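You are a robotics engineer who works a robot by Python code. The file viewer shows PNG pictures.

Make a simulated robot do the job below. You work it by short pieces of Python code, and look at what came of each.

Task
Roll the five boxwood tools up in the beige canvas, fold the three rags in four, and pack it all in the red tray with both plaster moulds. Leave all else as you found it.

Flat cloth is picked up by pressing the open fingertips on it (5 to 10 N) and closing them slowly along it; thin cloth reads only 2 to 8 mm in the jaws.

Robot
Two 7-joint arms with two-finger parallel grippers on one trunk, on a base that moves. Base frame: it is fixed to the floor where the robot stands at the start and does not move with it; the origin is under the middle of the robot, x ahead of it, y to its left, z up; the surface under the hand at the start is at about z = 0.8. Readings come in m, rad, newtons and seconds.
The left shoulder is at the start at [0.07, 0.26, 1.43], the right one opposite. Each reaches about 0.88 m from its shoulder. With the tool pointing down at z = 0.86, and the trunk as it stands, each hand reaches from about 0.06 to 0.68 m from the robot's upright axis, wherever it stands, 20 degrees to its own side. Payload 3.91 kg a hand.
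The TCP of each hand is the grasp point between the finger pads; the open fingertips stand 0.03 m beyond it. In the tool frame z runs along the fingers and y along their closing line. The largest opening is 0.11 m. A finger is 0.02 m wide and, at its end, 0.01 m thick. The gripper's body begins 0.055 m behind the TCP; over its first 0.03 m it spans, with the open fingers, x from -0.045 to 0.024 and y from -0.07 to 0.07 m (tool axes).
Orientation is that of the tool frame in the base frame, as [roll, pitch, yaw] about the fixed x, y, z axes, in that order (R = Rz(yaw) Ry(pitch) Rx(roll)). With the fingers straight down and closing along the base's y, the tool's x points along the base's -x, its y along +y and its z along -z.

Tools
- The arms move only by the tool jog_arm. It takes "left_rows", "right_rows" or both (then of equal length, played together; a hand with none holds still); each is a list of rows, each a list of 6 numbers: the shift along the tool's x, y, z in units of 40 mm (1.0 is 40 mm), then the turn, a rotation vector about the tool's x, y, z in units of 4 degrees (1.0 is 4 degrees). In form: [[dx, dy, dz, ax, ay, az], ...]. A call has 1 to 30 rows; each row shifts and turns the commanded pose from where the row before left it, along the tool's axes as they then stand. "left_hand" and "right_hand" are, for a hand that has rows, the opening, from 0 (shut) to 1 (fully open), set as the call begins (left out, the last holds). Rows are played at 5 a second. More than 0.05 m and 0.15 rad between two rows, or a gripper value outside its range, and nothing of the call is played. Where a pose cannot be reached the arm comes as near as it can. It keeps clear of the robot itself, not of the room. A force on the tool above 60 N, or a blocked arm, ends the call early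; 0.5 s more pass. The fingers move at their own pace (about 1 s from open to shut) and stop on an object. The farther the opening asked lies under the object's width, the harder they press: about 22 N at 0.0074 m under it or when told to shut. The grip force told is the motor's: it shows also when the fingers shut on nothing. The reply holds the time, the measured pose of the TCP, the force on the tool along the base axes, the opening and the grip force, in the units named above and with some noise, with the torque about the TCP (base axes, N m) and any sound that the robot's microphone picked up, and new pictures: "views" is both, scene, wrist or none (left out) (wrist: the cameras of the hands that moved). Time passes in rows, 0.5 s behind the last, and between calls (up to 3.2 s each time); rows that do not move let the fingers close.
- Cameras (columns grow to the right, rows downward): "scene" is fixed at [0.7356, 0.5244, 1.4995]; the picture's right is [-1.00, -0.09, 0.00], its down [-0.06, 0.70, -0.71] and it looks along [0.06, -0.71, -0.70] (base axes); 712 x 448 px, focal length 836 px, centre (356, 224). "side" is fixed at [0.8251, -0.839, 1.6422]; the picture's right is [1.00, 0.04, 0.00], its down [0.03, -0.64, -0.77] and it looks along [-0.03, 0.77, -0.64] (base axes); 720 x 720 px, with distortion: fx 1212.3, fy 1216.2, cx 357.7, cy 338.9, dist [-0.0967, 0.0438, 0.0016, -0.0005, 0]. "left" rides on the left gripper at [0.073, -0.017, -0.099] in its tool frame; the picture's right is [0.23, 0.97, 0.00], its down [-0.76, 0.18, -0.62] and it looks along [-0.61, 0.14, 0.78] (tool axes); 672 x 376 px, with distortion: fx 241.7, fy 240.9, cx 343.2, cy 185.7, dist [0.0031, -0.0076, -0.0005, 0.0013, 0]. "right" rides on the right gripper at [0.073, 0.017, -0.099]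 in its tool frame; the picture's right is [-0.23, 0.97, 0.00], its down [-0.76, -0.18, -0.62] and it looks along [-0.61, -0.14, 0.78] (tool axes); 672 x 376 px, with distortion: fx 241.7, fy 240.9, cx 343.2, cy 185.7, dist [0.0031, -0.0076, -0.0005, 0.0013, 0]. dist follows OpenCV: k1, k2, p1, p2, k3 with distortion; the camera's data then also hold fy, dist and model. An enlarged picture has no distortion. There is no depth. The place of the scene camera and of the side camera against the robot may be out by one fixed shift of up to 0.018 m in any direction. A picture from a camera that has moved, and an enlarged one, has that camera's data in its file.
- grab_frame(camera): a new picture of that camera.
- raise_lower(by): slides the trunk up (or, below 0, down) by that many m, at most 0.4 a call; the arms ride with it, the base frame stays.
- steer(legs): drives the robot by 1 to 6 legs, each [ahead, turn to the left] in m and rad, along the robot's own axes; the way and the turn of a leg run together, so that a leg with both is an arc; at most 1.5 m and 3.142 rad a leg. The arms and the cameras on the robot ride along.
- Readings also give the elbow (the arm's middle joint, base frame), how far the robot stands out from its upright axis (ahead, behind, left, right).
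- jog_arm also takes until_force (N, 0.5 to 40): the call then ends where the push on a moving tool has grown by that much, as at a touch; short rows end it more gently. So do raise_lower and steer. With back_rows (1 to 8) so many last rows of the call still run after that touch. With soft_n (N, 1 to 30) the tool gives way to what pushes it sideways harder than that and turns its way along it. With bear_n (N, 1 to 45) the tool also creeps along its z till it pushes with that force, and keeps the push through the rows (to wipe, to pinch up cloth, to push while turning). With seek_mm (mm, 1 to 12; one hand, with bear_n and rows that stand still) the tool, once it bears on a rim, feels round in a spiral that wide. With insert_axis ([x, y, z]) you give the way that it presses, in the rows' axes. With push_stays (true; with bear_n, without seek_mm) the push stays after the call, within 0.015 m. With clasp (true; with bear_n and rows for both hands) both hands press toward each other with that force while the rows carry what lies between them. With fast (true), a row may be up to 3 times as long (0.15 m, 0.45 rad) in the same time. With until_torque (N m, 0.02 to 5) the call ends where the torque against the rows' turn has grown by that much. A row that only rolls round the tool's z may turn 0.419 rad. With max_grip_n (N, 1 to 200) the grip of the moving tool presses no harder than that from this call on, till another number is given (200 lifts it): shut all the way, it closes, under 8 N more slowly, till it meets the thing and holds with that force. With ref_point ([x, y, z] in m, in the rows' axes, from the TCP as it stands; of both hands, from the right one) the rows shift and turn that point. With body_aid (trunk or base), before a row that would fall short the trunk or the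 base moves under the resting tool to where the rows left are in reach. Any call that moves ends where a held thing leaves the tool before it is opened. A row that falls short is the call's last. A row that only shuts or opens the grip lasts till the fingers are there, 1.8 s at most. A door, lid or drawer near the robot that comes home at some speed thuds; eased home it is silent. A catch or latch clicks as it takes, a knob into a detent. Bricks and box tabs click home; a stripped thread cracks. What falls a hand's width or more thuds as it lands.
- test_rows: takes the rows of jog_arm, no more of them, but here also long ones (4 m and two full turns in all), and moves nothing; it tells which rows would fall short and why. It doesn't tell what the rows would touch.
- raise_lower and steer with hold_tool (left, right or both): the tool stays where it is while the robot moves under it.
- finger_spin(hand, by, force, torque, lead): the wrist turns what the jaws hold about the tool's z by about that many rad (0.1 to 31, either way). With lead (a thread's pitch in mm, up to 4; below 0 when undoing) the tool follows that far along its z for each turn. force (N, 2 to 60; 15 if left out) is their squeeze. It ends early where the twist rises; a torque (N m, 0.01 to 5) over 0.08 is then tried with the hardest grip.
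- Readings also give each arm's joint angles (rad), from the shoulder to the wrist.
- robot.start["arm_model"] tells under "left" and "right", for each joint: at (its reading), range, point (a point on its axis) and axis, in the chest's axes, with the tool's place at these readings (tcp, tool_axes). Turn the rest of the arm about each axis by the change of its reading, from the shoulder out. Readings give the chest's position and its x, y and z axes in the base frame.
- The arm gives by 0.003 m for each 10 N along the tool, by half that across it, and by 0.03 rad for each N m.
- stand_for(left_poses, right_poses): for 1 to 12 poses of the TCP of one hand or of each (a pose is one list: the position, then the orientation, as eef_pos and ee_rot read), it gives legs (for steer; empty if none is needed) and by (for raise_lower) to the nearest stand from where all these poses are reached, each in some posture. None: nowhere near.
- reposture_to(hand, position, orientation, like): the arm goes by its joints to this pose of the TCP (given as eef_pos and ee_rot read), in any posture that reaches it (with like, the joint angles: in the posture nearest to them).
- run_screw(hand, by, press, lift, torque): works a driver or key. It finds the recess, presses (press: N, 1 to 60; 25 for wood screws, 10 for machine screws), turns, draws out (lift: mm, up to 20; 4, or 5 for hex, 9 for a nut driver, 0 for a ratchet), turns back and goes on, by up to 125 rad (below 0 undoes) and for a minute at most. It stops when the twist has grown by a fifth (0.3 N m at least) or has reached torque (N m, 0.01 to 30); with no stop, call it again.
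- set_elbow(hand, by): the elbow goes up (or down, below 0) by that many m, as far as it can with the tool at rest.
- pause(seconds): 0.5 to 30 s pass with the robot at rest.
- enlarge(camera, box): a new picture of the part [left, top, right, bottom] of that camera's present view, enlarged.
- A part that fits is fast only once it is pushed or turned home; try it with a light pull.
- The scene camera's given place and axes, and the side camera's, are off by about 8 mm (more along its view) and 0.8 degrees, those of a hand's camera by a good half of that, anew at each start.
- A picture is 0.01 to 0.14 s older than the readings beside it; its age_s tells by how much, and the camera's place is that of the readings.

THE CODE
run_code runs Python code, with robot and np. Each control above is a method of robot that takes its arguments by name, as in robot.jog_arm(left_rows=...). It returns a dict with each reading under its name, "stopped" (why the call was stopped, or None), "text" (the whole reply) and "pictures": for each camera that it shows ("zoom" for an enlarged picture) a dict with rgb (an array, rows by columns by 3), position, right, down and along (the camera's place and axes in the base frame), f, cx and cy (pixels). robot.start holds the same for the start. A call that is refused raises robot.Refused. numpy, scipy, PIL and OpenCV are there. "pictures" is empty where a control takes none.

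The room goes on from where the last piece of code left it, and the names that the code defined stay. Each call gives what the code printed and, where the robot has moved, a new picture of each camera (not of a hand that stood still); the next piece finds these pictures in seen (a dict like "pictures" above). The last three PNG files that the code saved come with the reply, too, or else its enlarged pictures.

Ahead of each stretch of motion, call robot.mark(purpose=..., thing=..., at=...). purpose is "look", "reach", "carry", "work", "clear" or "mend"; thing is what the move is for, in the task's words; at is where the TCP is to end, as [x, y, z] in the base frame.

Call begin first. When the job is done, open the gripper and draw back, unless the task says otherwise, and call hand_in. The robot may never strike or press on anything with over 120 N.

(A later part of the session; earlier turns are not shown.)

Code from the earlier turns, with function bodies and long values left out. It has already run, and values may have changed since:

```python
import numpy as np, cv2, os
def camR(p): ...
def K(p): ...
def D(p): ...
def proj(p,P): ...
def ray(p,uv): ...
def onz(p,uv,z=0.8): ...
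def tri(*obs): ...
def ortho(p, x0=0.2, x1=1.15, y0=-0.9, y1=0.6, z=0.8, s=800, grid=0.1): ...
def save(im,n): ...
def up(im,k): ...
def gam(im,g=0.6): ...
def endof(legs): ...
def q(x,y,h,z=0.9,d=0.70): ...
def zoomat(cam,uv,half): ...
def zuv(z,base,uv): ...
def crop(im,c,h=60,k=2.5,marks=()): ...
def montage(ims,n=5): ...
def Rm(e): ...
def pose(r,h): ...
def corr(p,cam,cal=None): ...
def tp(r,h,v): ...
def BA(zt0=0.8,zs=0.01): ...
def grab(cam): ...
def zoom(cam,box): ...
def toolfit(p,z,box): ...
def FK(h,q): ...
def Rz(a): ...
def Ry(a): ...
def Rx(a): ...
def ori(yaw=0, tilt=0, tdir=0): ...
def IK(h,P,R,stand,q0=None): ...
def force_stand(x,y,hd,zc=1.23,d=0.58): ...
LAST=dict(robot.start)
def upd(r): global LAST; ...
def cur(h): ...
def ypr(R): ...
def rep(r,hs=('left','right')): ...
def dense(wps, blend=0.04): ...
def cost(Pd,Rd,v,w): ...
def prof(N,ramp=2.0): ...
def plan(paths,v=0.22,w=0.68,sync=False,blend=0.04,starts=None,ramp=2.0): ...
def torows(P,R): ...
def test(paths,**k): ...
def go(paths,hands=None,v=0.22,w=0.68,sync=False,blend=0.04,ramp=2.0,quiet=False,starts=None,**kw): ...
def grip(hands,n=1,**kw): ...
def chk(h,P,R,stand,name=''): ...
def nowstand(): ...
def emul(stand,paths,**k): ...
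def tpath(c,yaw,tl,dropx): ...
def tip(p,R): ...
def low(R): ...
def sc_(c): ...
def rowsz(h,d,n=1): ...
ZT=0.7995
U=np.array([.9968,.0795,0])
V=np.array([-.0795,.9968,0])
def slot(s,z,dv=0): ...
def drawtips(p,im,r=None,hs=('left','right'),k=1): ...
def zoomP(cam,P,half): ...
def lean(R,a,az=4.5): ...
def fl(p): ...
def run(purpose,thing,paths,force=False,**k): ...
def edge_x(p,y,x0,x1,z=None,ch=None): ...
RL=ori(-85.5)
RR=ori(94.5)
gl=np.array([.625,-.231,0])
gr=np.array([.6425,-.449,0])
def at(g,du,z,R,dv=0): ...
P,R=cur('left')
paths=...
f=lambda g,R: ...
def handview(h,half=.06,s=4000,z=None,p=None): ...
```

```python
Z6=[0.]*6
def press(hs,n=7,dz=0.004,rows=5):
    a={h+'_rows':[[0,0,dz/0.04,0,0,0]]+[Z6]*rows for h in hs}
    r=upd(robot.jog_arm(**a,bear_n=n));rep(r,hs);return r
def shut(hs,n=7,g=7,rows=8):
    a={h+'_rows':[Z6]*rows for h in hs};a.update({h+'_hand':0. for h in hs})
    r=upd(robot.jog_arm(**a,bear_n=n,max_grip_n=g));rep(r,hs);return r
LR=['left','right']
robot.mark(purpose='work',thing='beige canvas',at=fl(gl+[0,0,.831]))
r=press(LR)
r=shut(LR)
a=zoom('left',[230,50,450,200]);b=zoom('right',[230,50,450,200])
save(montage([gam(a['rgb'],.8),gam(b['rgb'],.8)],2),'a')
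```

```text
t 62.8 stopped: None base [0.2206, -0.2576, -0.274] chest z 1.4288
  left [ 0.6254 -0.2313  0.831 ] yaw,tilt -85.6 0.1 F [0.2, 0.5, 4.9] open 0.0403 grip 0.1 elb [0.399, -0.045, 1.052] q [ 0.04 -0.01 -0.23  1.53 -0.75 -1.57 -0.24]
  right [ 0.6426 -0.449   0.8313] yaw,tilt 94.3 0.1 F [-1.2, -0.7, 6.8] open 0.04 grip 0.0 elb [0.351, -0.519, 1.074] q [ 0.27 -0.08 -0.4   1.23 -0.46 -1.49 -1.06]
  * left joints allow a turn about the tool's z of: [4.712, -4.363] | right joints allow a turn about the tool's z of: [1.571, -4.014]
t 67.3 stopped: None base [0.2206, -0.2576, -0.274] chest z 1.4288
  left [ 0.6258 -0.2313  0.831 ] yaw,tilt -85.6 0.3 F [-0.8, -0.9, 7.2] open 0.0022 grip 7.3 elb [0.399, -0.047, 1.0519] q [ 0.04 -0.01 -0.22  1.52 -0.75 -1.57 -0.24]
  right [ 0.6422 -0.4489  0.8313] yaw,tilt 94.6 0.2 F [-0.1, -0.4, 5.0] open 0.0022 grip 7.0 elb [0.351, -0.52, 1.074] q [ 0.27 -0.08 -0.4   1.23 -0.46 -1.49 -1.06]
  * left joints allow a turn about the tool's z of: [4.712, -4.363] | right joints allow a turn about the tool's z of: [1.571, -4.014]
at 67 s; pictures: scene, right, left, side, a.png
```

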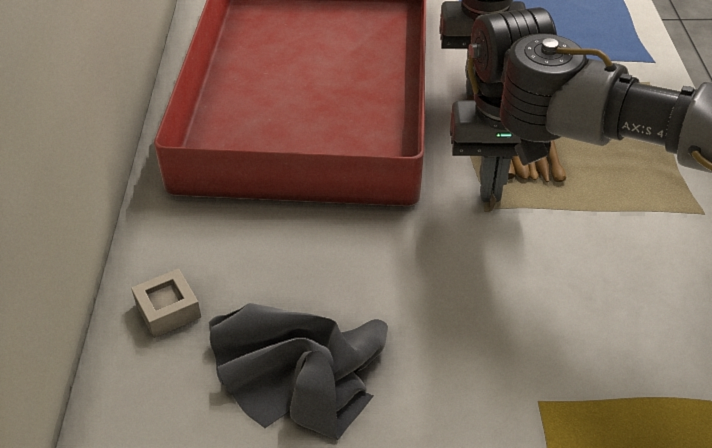

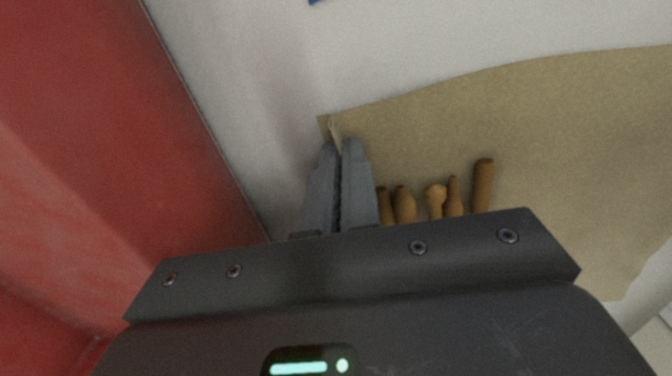

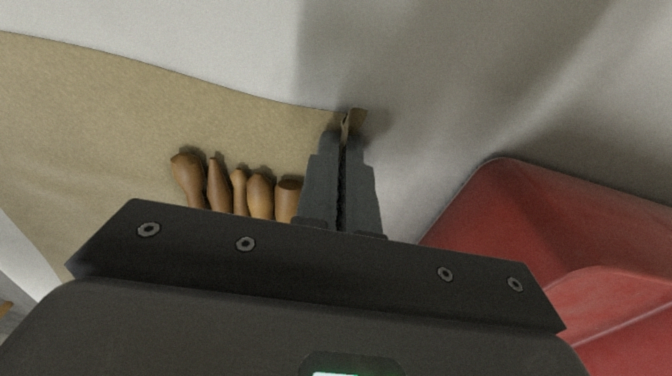

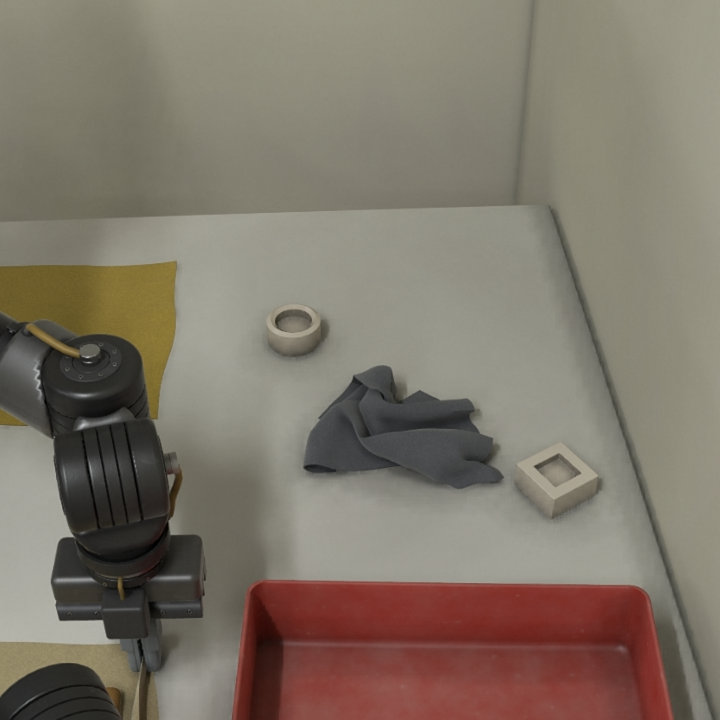

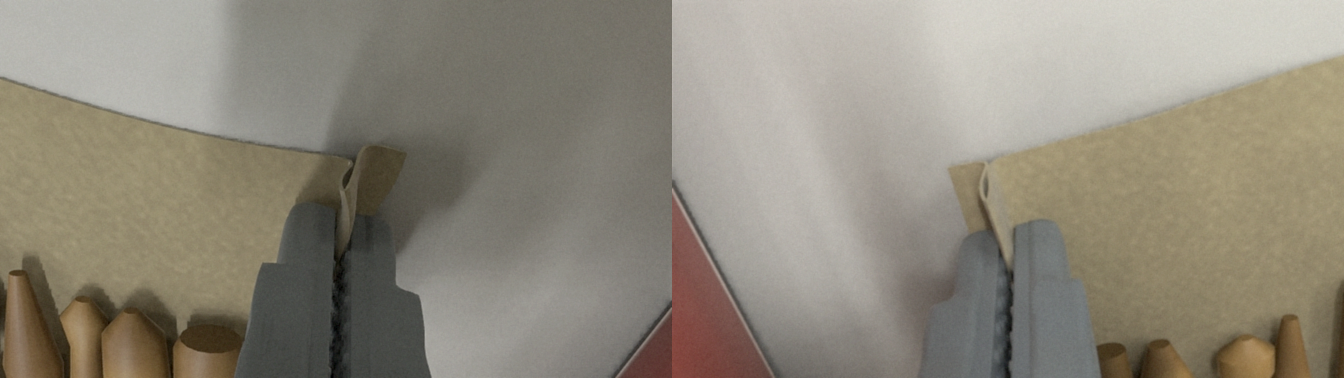

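```python
f=lambda g,R:[at(g,-.012,.825,R),at(g,-.04,.848,lean(R,8)),at(g,-.066,.855,lean(R,15))]
r=run('work','beige canvas',{'left':f(gl,RL),'right':f(gr,RR)},sync=True,v=.06,hands={'left':0,'right':0},max_grip_n=20)
a=zoom('left',[130,40,450,220]);b=zoom('right',[230,40,550,220]);c=zoom('scene',[440,60,712,230])
save(montage([gam(a['rgb'],.8),gam(b['rgb'],.8),c['rgb']],2),'a')
```

```text
test 10 rows: every row is in reach
t 69.7 stopped: None base [0.2206, -0.2576, -0.274] chest z 1.4288
  left [ 0.5504 -0.2363  0.8812] yaw,tilt -85.3 15.3 F [-0.1, -1.5, -0.1] open 0.0019 grip 22.3 elb [0.407, 0.042, 1.058] q [ 0.02  0.26 -0.78  1.9  -0.71 -1.64  0.3 ]
  right [ 0.5692 -0.4552  0.8819] yaw,tilt 94.7 14.8 F [0.3, 1.2, 0.1] open 0.0019 grip 21.5 elb [0.231, -0.551, 1.05] q [-0.02  0.09 -0.45  1.79 -0.5  -1.46 -0.96]
  * left joints allow a turn about the tool's z of: [3.665, -3.84] | right joints allow a turn about the tool's z of: [3.665, -4.189]
at 70 s; pictures: scene, right, left, side, a.png
```

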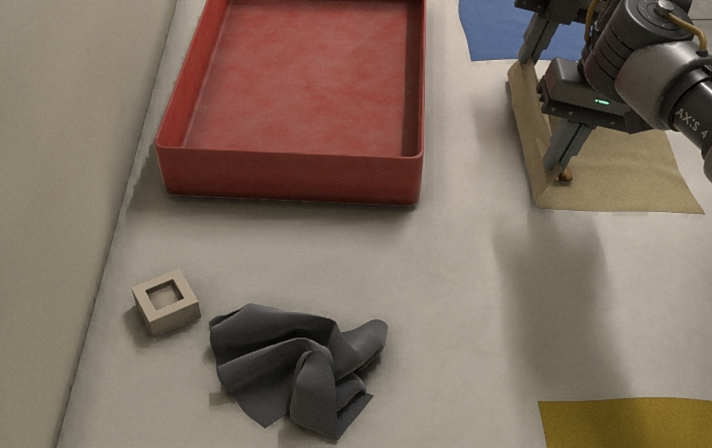

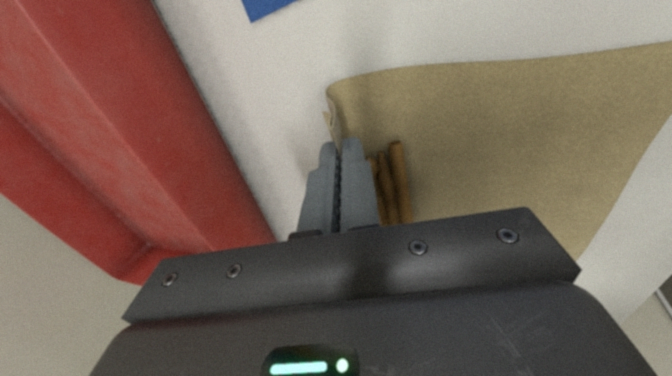

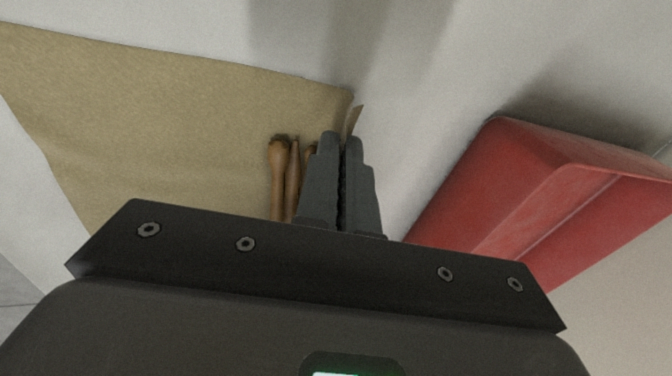

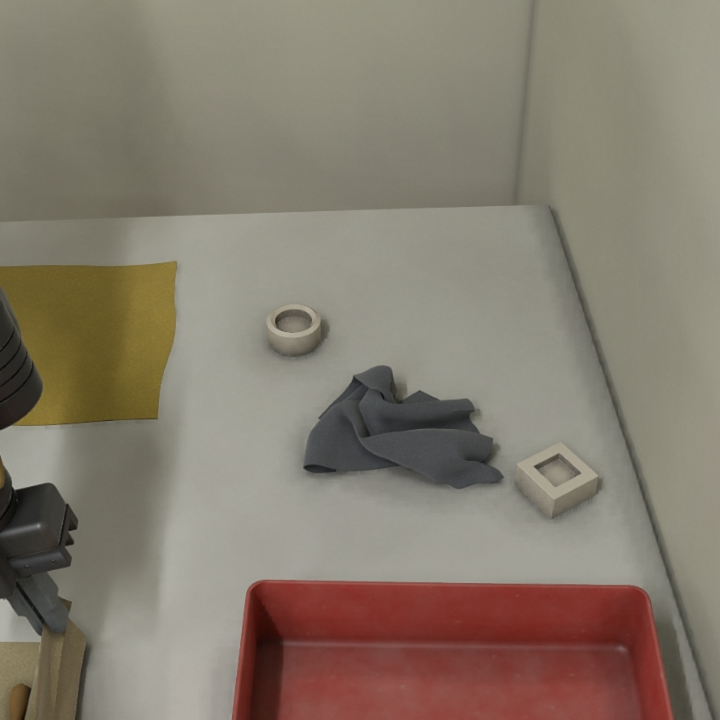

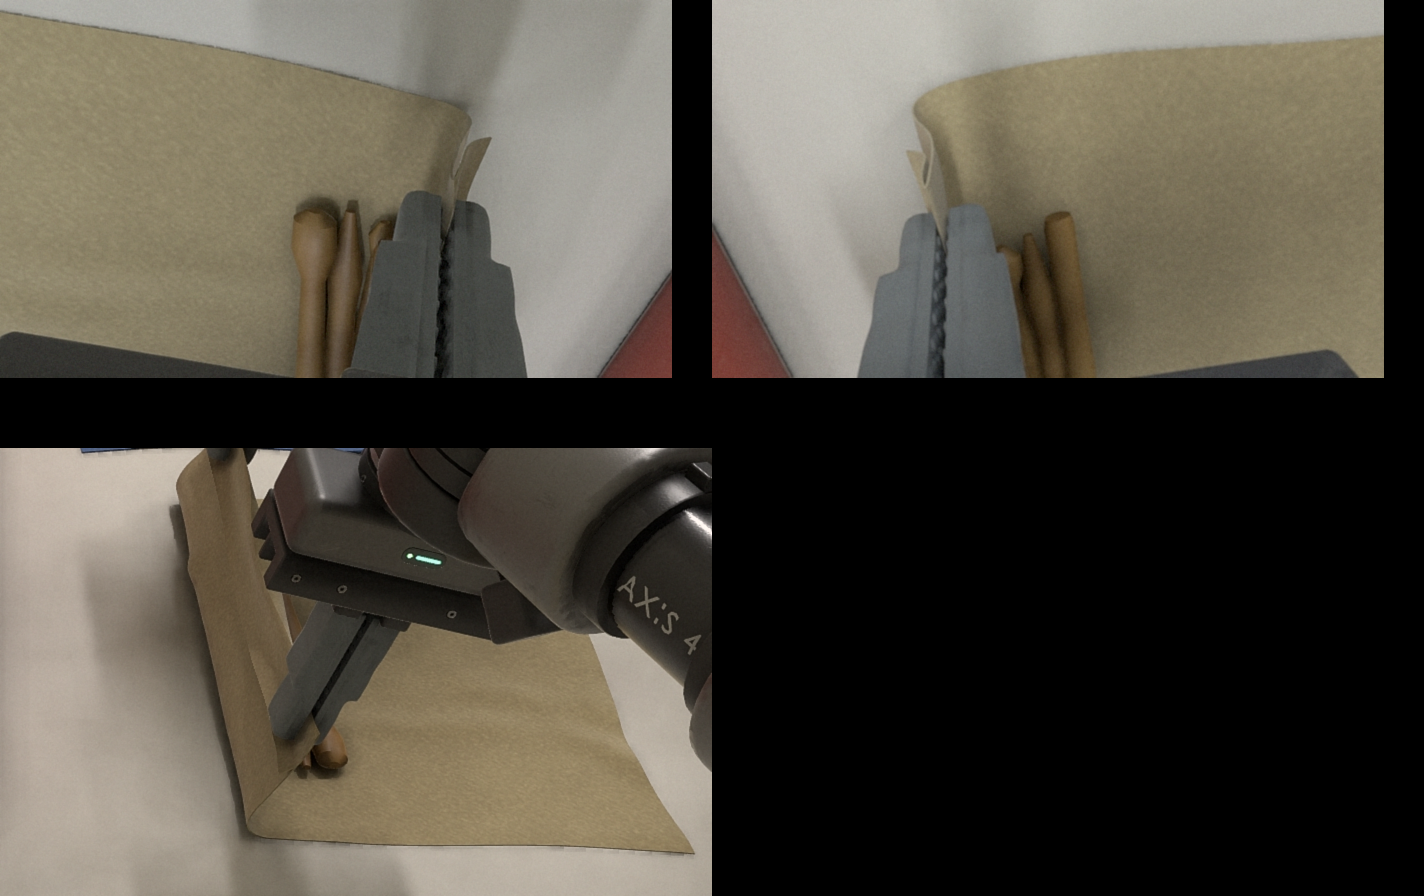

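```python
f=lambda g,R:[at(g,-.09,.847,lean(R,30)),at(g,-.112,.833,lean(R,48))]
r=run('work','beige canvas',{'left':f(gl,RL),'right':f(gr,RR)},sync=True,v=.05,w=.4)
a=zoom('left',[170,40,490,220]);b=zoom('right',[190,40,510,220]);c=zoom('scene',[440,60,712,230])
save(montage([gam(a['rgb'],.8),gam(b['rgb'],.8),c['rgb']],2),'a')
```

```text
test 9 rows: every row is in reach
t 72.1 stopped: None base [0.2206, -0.2576, -0.274] chest z 1.4288
  left [ 0.4925 -0.2419  0.8534] yaw,tilt -85.8 47.9 F [-0.6, -0.2, -0.4] open 0.0019 grip 21.8 elb [0.525, -0.038, 1.089] q [ 0.48  0.16 -1.91  1.66 -0.72 -1.97  1.36]
  right [ 0.5085 -0.4598  0.8538] yaw,tilt 94.3 47.9 F [0.2, 0.3, 0.3] open 0.0019 grip 21.9 elb [0.208, -0.691, 1.088] q [ 0.1   0.52 -1.48  1.78  0.82 -0.68 -1.13]
  * left joints allow a turn about the tool's z of: [0.698, -2.269] | right joints allow a turn about the tool's z of: [4.712, -2.269]
at 72 s; pictures: scene, right, left, side, a.png
```

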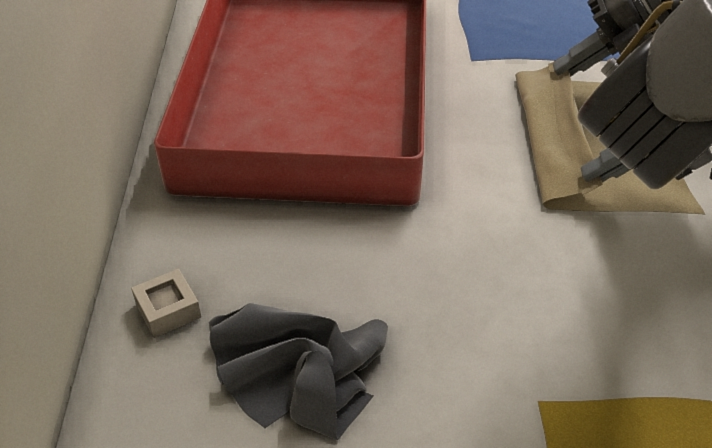

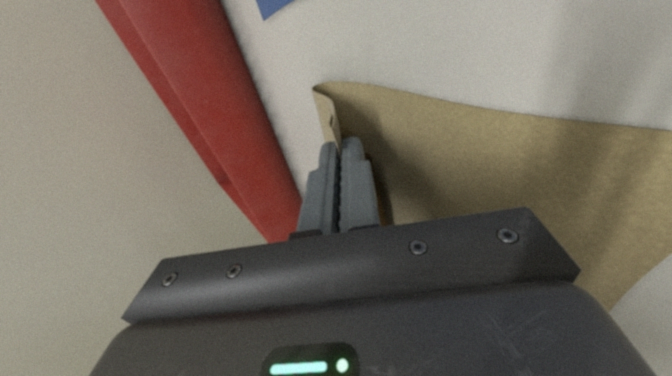

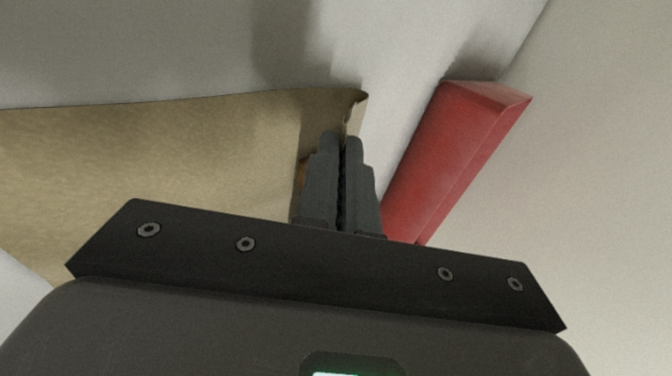

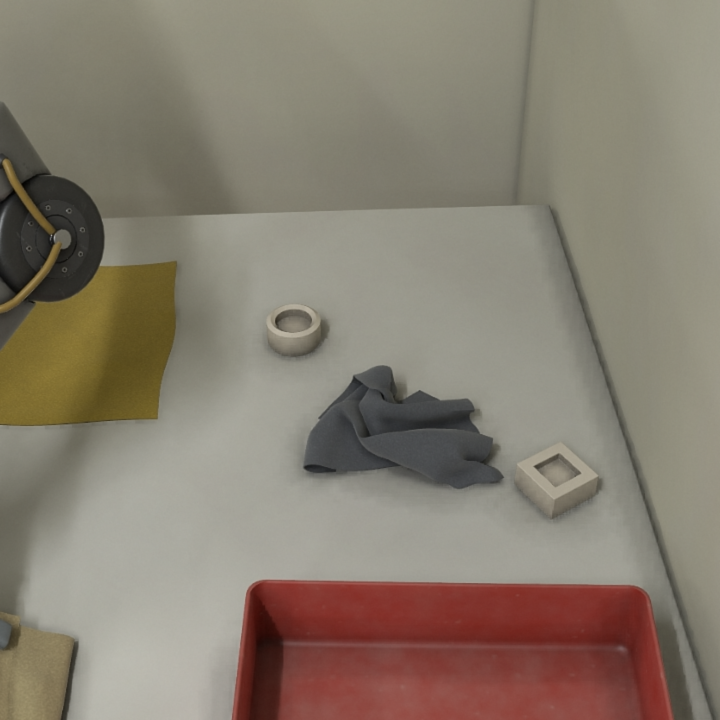

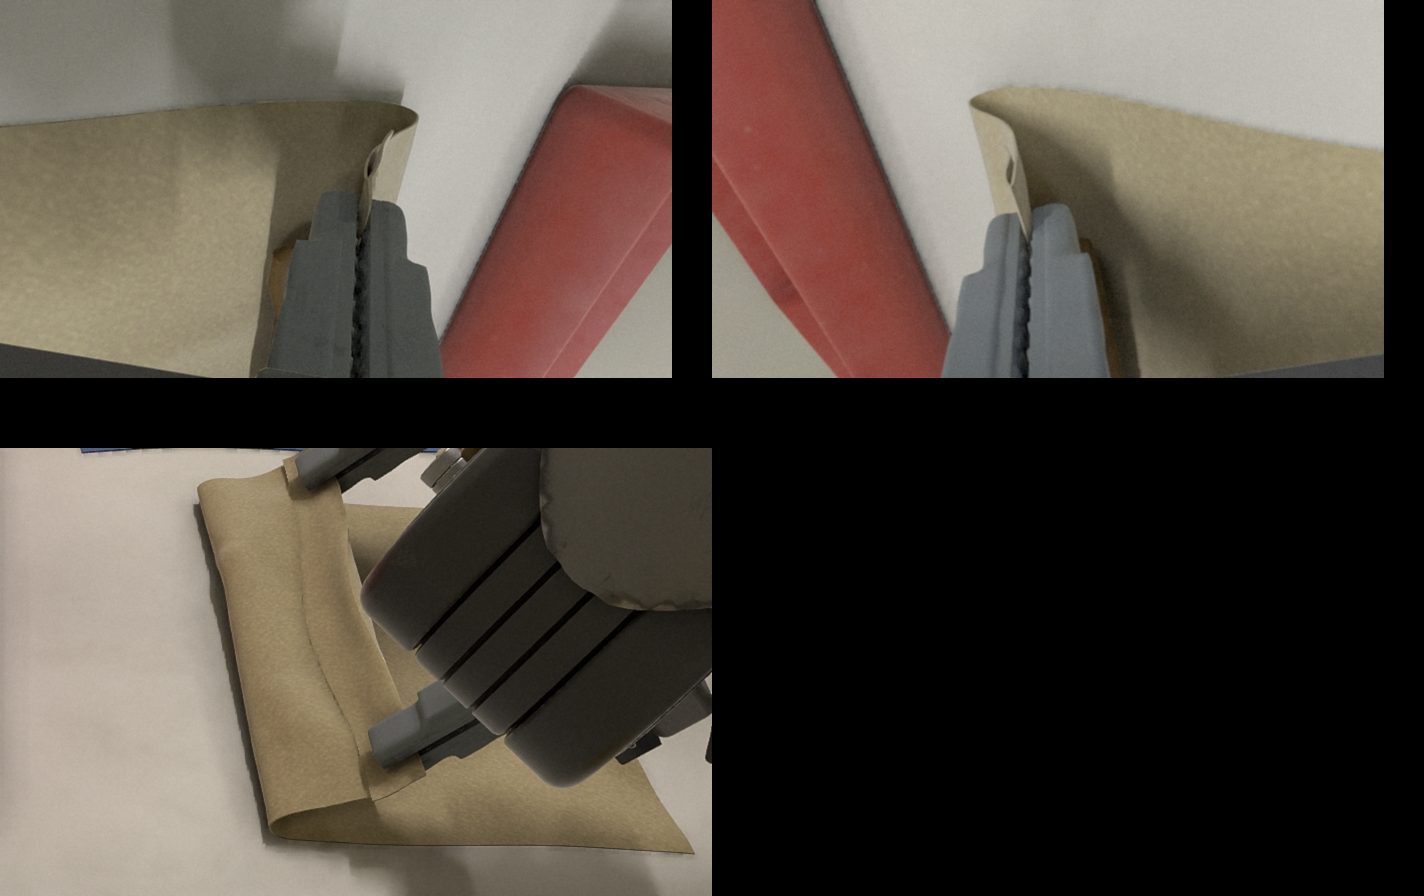

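```python
print('t3 near side L',onz(a,(272,290),ZT+.010),onz(a,(268,370),ZT+.010))
print('t3 near side R',onz(b,(1100-712,270),ZT+.008),onz(b,(1110-712,360),ZT+.008))
print('rear',[onz(c,u,ZT+.02).round(3) for u in[(255,760-448),(235,650-448),(215,555-448),(198,490-448)]])
print('near corner',onz(c,(694,853-448),ZT+.001))
for h in LR:
    P,R=cur(h);print(h,P+R[:,2]*.03)
```

```text
t3 near side L [ 0.51131375 -0.27955607  0.8095    ] [ 0.51913032 -0.32272094  0.8095    ]
t3 near side R [ 0.53192893 -0.4296683   0.8075    ] [ 0.53199724 -0.38102208  0.8075    ]
rear [array([ 0.57 , -0.249,  0.82 ]), array([ 0.575, -0.331,  0.82 ]), array([ 0.581, -0.409,  0.82 ]), array([ 0.587, -0.466,  0.82 ])]
near corner [ 0.36575851 -0.22424476  0.8005    ]
left [ 0.51468491 -0.2401881   0.83327789]
right [ 0.53068216 -0.45805277  0.83367789]
at 72 s; pictures: none, as the robot has not moved
```

```python
f=lambda g,R:[at(g,-.114,.822,lean(R,38))]
r=run('work','beige canvas',{'left':f(gl,RL),'right':f(gr,RR)},sync=True,v=.05,w=.4)
robot.mark(purpose='clear',thing='beige canvas',at=fl(cur('left')[0]))
r=grip({'left':.024,'right':.024},n=2)
nl=np.array([.397,-.247,0]);nr=np.array([.415,-.468,0])
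f=lambda g,n,R:[at(g,-.14,.85,lean(R,32)),at(n,.02,.86,lean(R,8)),at(n,0,.807,R)]
g2=lambda n,R:[at(n,.03,.86,R),at(n,.11,.92,R),at(n,.19,.87,lean(R,-15)),at(n,.23,.83,lean(R,-30))]
test({'left':f(gl,nl,RL),'right':f(gr,nr,RR)},sync=True)
test({'left':f(gl,nl,RL)+g2(nl,RL),'right':f(gr,nr,RR)+g2(nr,RR)},sync=True)
c=zoom('scene',[440,60,712,230])
```

```text
test 4 rows: every row is in reach
t 73.7 stopped: None base [0.2206, -0.2576, -0.274] chest z 1.4288
  left [ 0.4916 -0.2412  0.8452] yaw,tilt -85.8 38.1 F [-0.7, -0.7, -0.4] open 0.0019 grip 21.6 elb [0.528, -0.016, 1.09] q [ 0.47  0.22 -1.81  1.72 -0.72 -1.82  1.26]
  right [ 0.5106 -0.4594  0.8449] yaw,tilt 94.4 38.1 F [-0.5, 0.9, 0.4] open 0.0019 grip 21.7 elb [0.224, -0.696, 1.09] q [ 0.14  0.52 -1.43  1.81  0.63 -0.89 -1.02]
  * left joints allow a turn about the tool's z of: [0.873, -2.618] | right joints allow a turn about the tool's z of: [4.189, -2.793]
t 74.7 stopped: None base [0.2206, -0.2576, -0.274] chest z 1.4288
  left [ 0.4917 -0.2412  0.8451] yaw,tilt -85.8 38.2 F [-0.8, -0.2, -0.4] open 0.0241 grip 0.1 elb [0.529, -0.016, 1.09] q [ 0.47  0.22 -1.81  1.72 -0.72 -1.82  1.26]
  right [ 0.5107 -0.4594  0.8451] yaw,tilt 94.4 38.1 F [-0.1, 0.3, -0.2] open 0.0241 grip 0.0 elb [0.224, -0.696, 1.09] q [ 0.14  0.52 -1.43  1.81  0.63 -0.89 -1.02]
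  * left joints allow a turn about the tool's z of: [0.873, -2.618] | right joints allow a turn about the tool's z of: [4.189, -2.793]
test 7 rows: every row is in reach
test 14 rows: left hand would fall short: row 8, 9, 13 (row 8: the arm would meet the robot's body; short by 0.035 m and 0.0 rad; another posture of the arm reaches the last pose; with body_aid the robot looks for a place from which the rows are in reach) | right hand would fall short: row 13, 14 (row 13: joint 3 at its end (1 is at the shoulder); short by 0.009 m and 0.035 rad; another posture of the arm reaches the last pose; with body_aid the robot looks for a place from which the rows are in reach)
at 75 s; pictures: scene, right, left, side, 261_zoom.png
```

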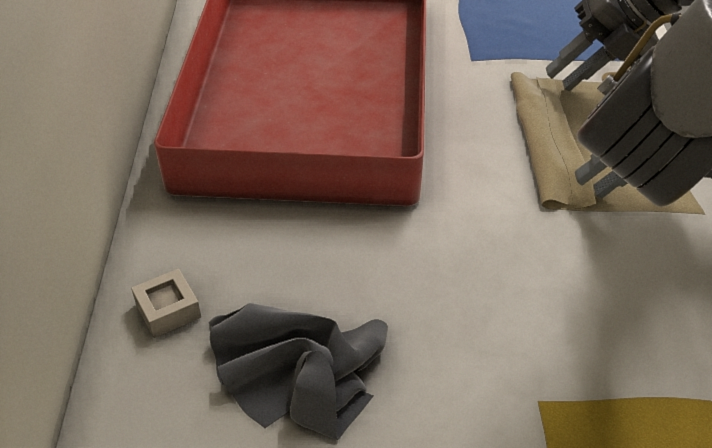

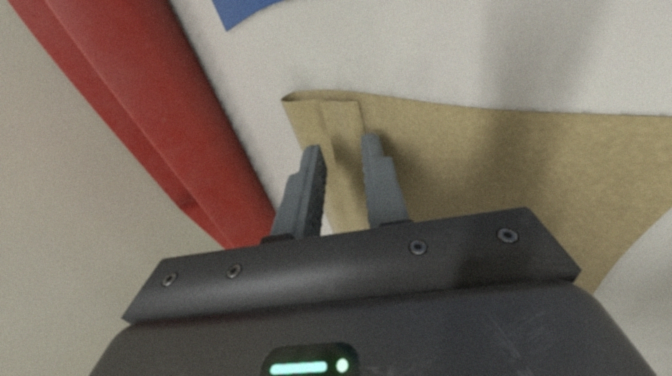

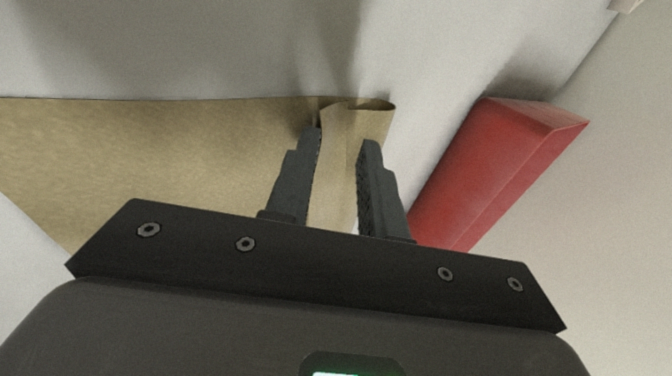

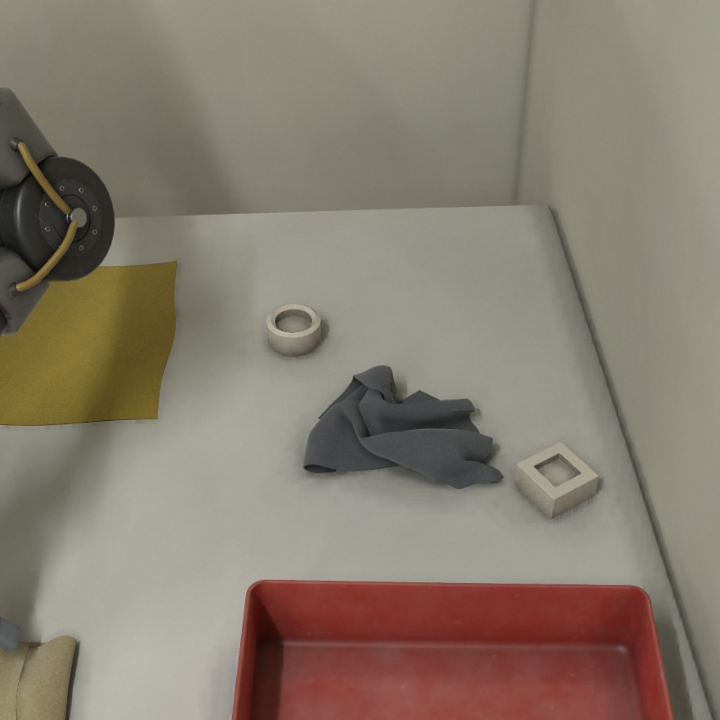

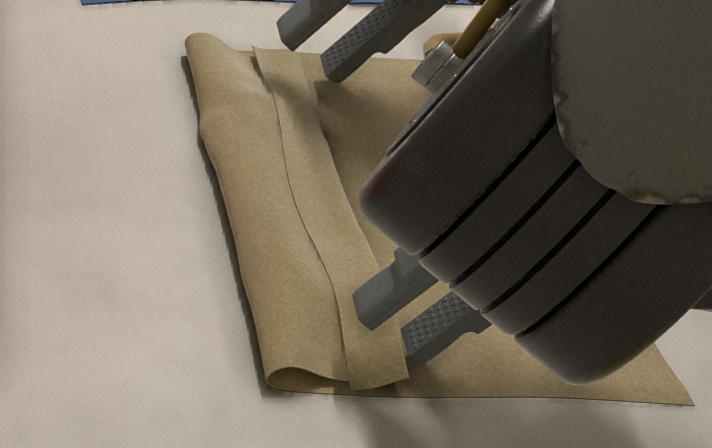

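```python
def after(legs):
    n=nowstand();e=endof(legs);p=Rz(n[2])@np.array([e[0],e[1],0]);return (n[0]+p[0],n[1]+p[1],n[2]+np.degrees(e[2]),n[3])
nl=np.array([.387,-.247,0]);nr=np.array([.406,-.468,0])
f=lambda n,R:[at(n,.02,.86,lean(R,8)),at(n,0,.807,R)]
g2=lambda n,R:[at(n,.03,.85,R),at(n,.11,.915,R),at(n,.19,.87,lean(R,-8)),at(n,.22,.82,lean(R,-15))]
for legs in([[-.05,0]],[[-.08,0]],[[-.08,-.12]],[[-.08,.12]],[[-.11,0]]):
    print(legs,np.round(after(legs),3));emul(after(legs),{'left':f(nl,RL)+g2(nl,RL),'right':f(nr,RR)+g2(nr,RR)},sync=True,v=.12)
print('now');test({'left':f(nl,RL)+g2(nl,RL),'right':f(nr,RR)+g2(nr,RR)},sync=True,v=.12)
```

```text
[[-0.05, 0]] [  0.172  -0.241 -15.705   1.429]
test 20 rows: left hand would fall short: row 10, 11, 12 (row 10: the arm would meet the robot's body; short by 0.012 m and 0.0 rad; another posture of the arm reaches the last pose; with body_aid the robot looks for a place from which the rows are in reach)
[[-0.08, 0]] [  0.143  -0.233 -15.705   1.429]
test 20 rows: every row is in reach
[[-0.08, -0.12]] [  0.144  -0.228 -22.581   1.429]
test 20 rows: left hand would fall short: row 10, 12 (row 10: the arm would meet the robot's body; short by 0.023 m and 0.0 rad; another posture of the arm reaches the last pose; with body_aid the robot looks for a place from which the rows are in reach) | right hand would fall short: row 18, 19, 20 (row 18: joint 2 at its end (1 is at the shoulder); short by 0.01 m and 0.017 rad; the last pose is in reach with the trunk moved by -0.15 m; with body_aid the robot looks for a place from which the rows are in reach)
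[[-0.08, 0.12]] [ 0.142 -0.238 -8.83   1.429]
test 20 rows: left hand would fall short: row 18, 19, 20 (row 18: the arm would meet the robot's body; short by 0.023 m and 0.052 rad; another posture of the arm reaches the last pose; with body_aid the robot looks for a place from which the rows are in reach)
[[-0.11, 0]] [  0.114  -0.225 -15.705   1.429]
test 20 rows: right hand would fall short: row 20 (row 20: the arm is stretched; short by 0.005 m and 0.0 rad; the last pose is in reach with the trunk moved by -0.15 m; with body_aid the robot looks for a place from which the rows are in reach)
now
test 20 rows: left hand would fall short: row 10, 11, 12, 13, 14 (row 10: the arm would meet the robot's body; short by 0.009 m and 0.0 rad; another posture of the arm reaches the last pose; with body_aid the robot looks for a place from which the rows are in reach)
at 75 s; pictures: scene, side
```

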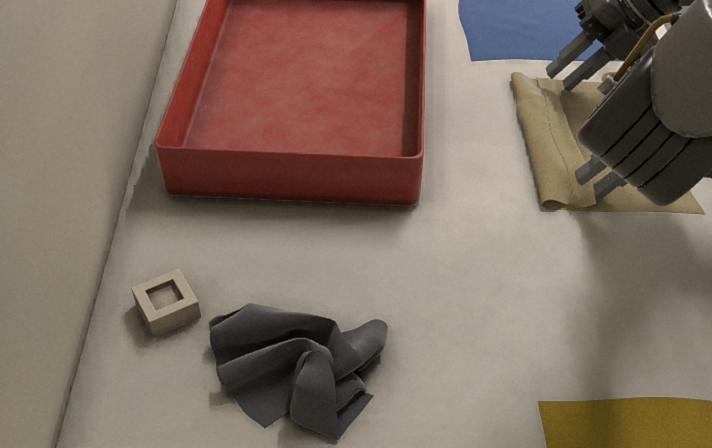

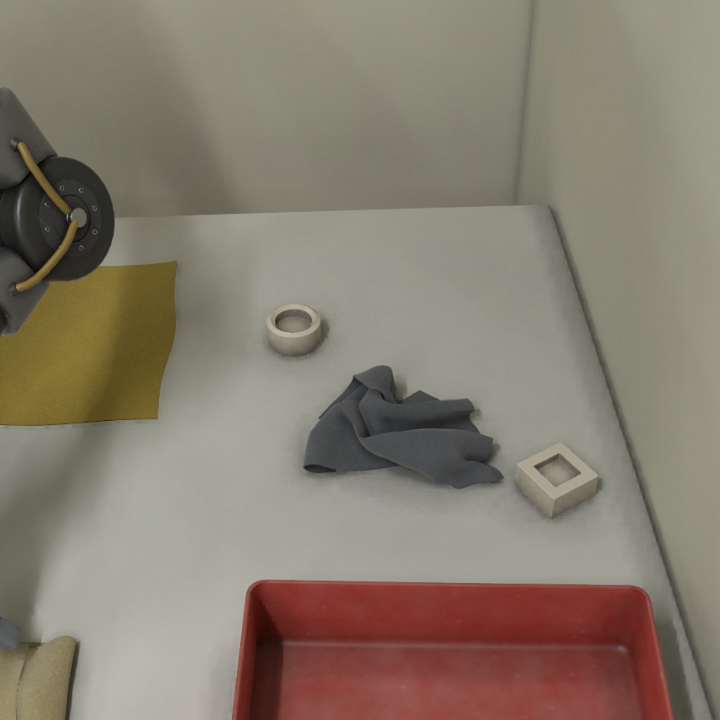

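```python
off=Rz(-15.7)@np.array([.08,0,0])
f=lambda g,n,R:[at(g,-.13,.842,lean(R,32)),at(n+off,0,.845,R)]
r=run('clear','beige canvas',{'left':f(gl,nl,RL),'right':f(gr,nr,RR)},sync=True,hands={'left':.026,'right':.026})
robot.mark(purpose='reach',thing='beige canvas',at=fl(nl+[0,0,.875]))
r=upd(robot.steer(legs=[[-.08,0]]));rep(r)
save(montage([handview('left',.07,3500),handview('right',.07,3500)],2),'a')
```

```text
test 7 rows: every row is in reach
t 76.9 stopped: None base [0.2205, -0.2576, -0.274] chest z 1.4292
  left [ 0.4647 -0.2685  0.8751] yaw,tilt -85.1 0.3 F [0.0, 0.0, 0.0] open 0.027 grip 0.1 elb [0.304, -0.015, 1.054] q [-0.21  0.03 -0.59  1.89 -0.6  -1.73 -0.03]
  right [ 0.4829 -0.4897  0.8751] yaw,tilt 94.7 0.2 F [-0.2, -0.1, 0.0] open 0.027 grip 0.1 elb [0.191, -0.469, 1.055] q [-0.19 -0.12 -0.03  1.88 -0.82 -1.74 -1.11]
  * left joints allow a turn about the tool's z of: [1.745, -4.014] | right joints allow a turn about the tool's z of: [5.061, -0.524]
t 78.6 stopped: None base [0.1418, -0.2312, -0.273] chest z 1.4292
  left [ 0.391  -0.2478  0.8746] yaw,tilt -85.0 0.3 F [0.0, -0.4, -0.4] open 0.027 grip 0.0 elb [0.229, 0.006, 1.053] q [-0.21  0.03 -0.59  1.89 -0.6  -1.73 -0.03]
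  right [ 0.4093 -0.4684  0.8745] yaw,tilt 94.7 0.0 F [0.1, -0.1, 0.0] open 0.027 grip 0.0 elb [0.116, -0.447, 1.055] q [-0.19 -0.12 -0.03  1.88 -0.82 -1.74 -1.11]
at 79 s; pictures: scene, right, left, side, a.png
```

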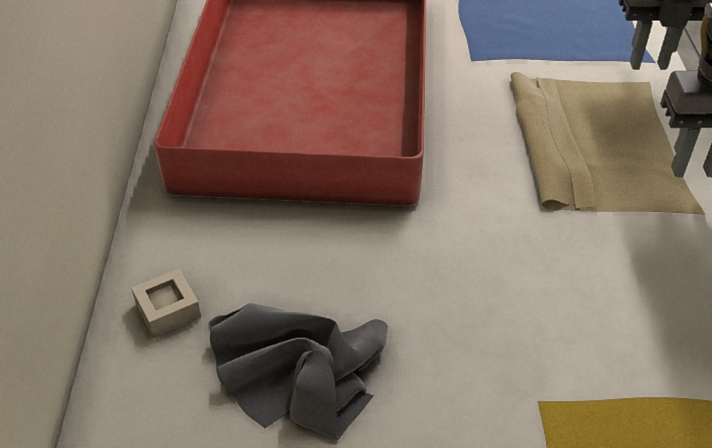

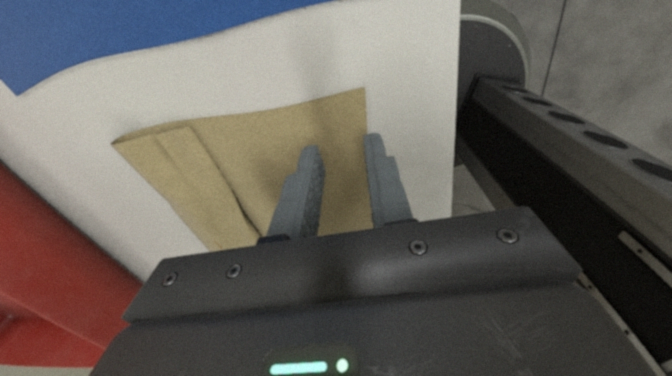

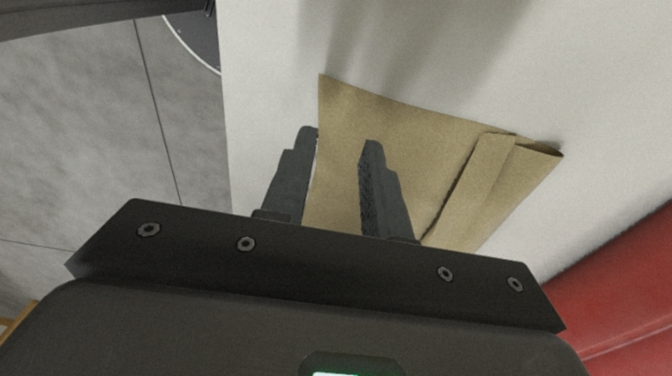

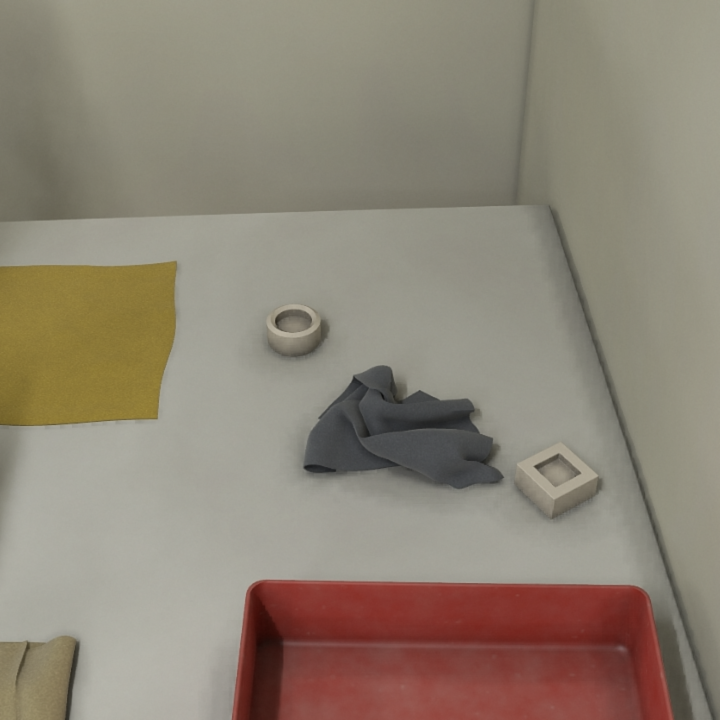

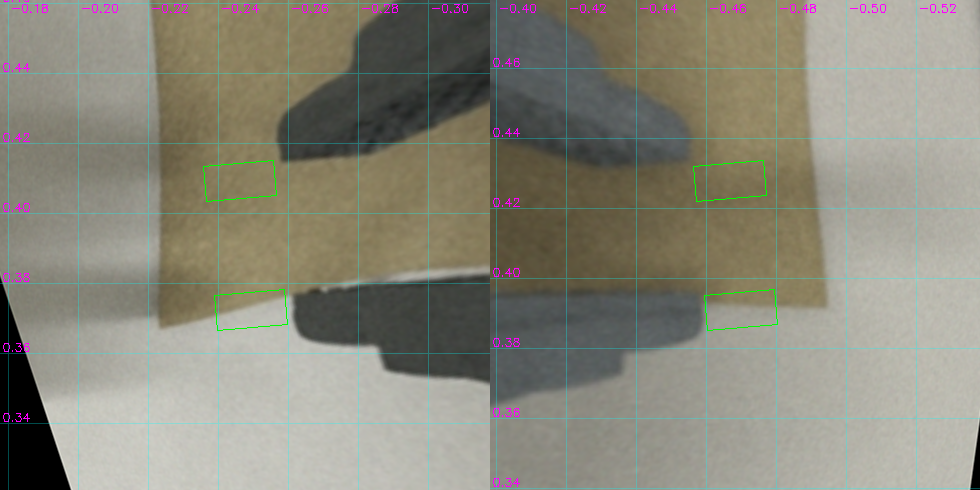

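```python
nl=np.array([.3915,-.246,0]);nr=np.array([.411,-.469,0])
r=run('reach','beige canvas',{'left':[at(nl,0,.805,RL)],'right':[at(nr,0,.805,RR)]},v=.1)
robot.mark(purpose='work',thing='beige canvas',at=fl(nl+[0,0,.831]))
r=press(LR,dz=.004,rows=4)
r=shut(LR,rows=4)
a=zoom('left',[230,50,560,235]);b=zoom('right',[130,50,460,235]);c=zoom('scene',[440,60,712,230])
save(montage([gam(a['rgb'],.8),gam(b['rgb'],.8),c['rgb']],2),'a')
```

```text
test 4 rows: every row is in reach
t 79.9 stopped: None base [0.1418, -0.2312, -0.273] chest z 1.4292
  left [ 0.3898 -0.2455  0.8356] yaw,tilt -85.5 0.3 F [-0.2, 0.0, -0.1] open 0.027 grip 0.1 elb [0.261, 0.026, 1.051] q [-0.14  0.11 -0.71  1.76 -0.59 -1.59  0.08]
  right [ 0.4095 -0.4687  0.8355] yaw,tilt 94.7 0.1 F [0.1, 0.0, 0.3] open 0.027 grip 0.0 elb [0.118, -0.493, 1.05] q [-0.15  0.01 -0.17  1.74 -0.8  -1.6  -0.96]
  * left joints allow a turn about the tool's z of: [3.665, -4.363] | right joints allow a turn about the tool's z of: [5.585, -2.443]
t 81.1 stopped: None base [0.1418, -0.2312, -0.273] chest z 1.4291
  left [ 0.3897 -0.2457  0.831 ] yaw,tilt -85.4 0.1 F [0.4, 0.4, 6.5] open 0.0259 grip 0.1 elb [0.264, 0.026, 1.051] q [-0.13  0.11 -0.71  1.74 -0.58 -1.57  0.09]
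  right [ 0.4097 -0.4683  0.8312] yaw,tilt 94.5 0.2 F [0.1, -0.3, 6.9] open 0.0259 grip 0.1 elb [0.119, -0.5, 1.05] q [-0.14  0.02 -0.19  1.72 -0.78 -1.58 -0.94]
  * left joints allow a turn about the tool's z of: [3.84, -4.538] | right joints allow a turn about the tool's z of: [5.585, -2.618]
t 83.9 stopped: None base [0.1418, -0.2312, -0.273] chest z 1.4293
  left [ 0.3899 -0.2457  0.831 ] yaw,tilt -85.5 0.5 F [-0.2, -0.4, 7.9] open 0.0022 grip 7.6 elb [0.264, 0.028, 1.051] q [-0.13  0.12 -0.71  1.75 -0.58 -1.57  0.09]
  right [ 0.4095 -0.4685  0.8313] yaw,tilt 94.8 0.3 F [-0.2, 0.8, 6.9] open 0.0022 grip 7.3 elb [0.119, -0.501, 1.0501] q [-0.14  0.03 -0.2   1.72 -0.79 -1.57 -0.94]
  * left joints allow a turn about the tool's z of: [3.84, -4.538] | right joints allow a turn about the tool's z of: [5.585, -2.618]
at 84 s; pictures: scene, right, left, side, a.png
```

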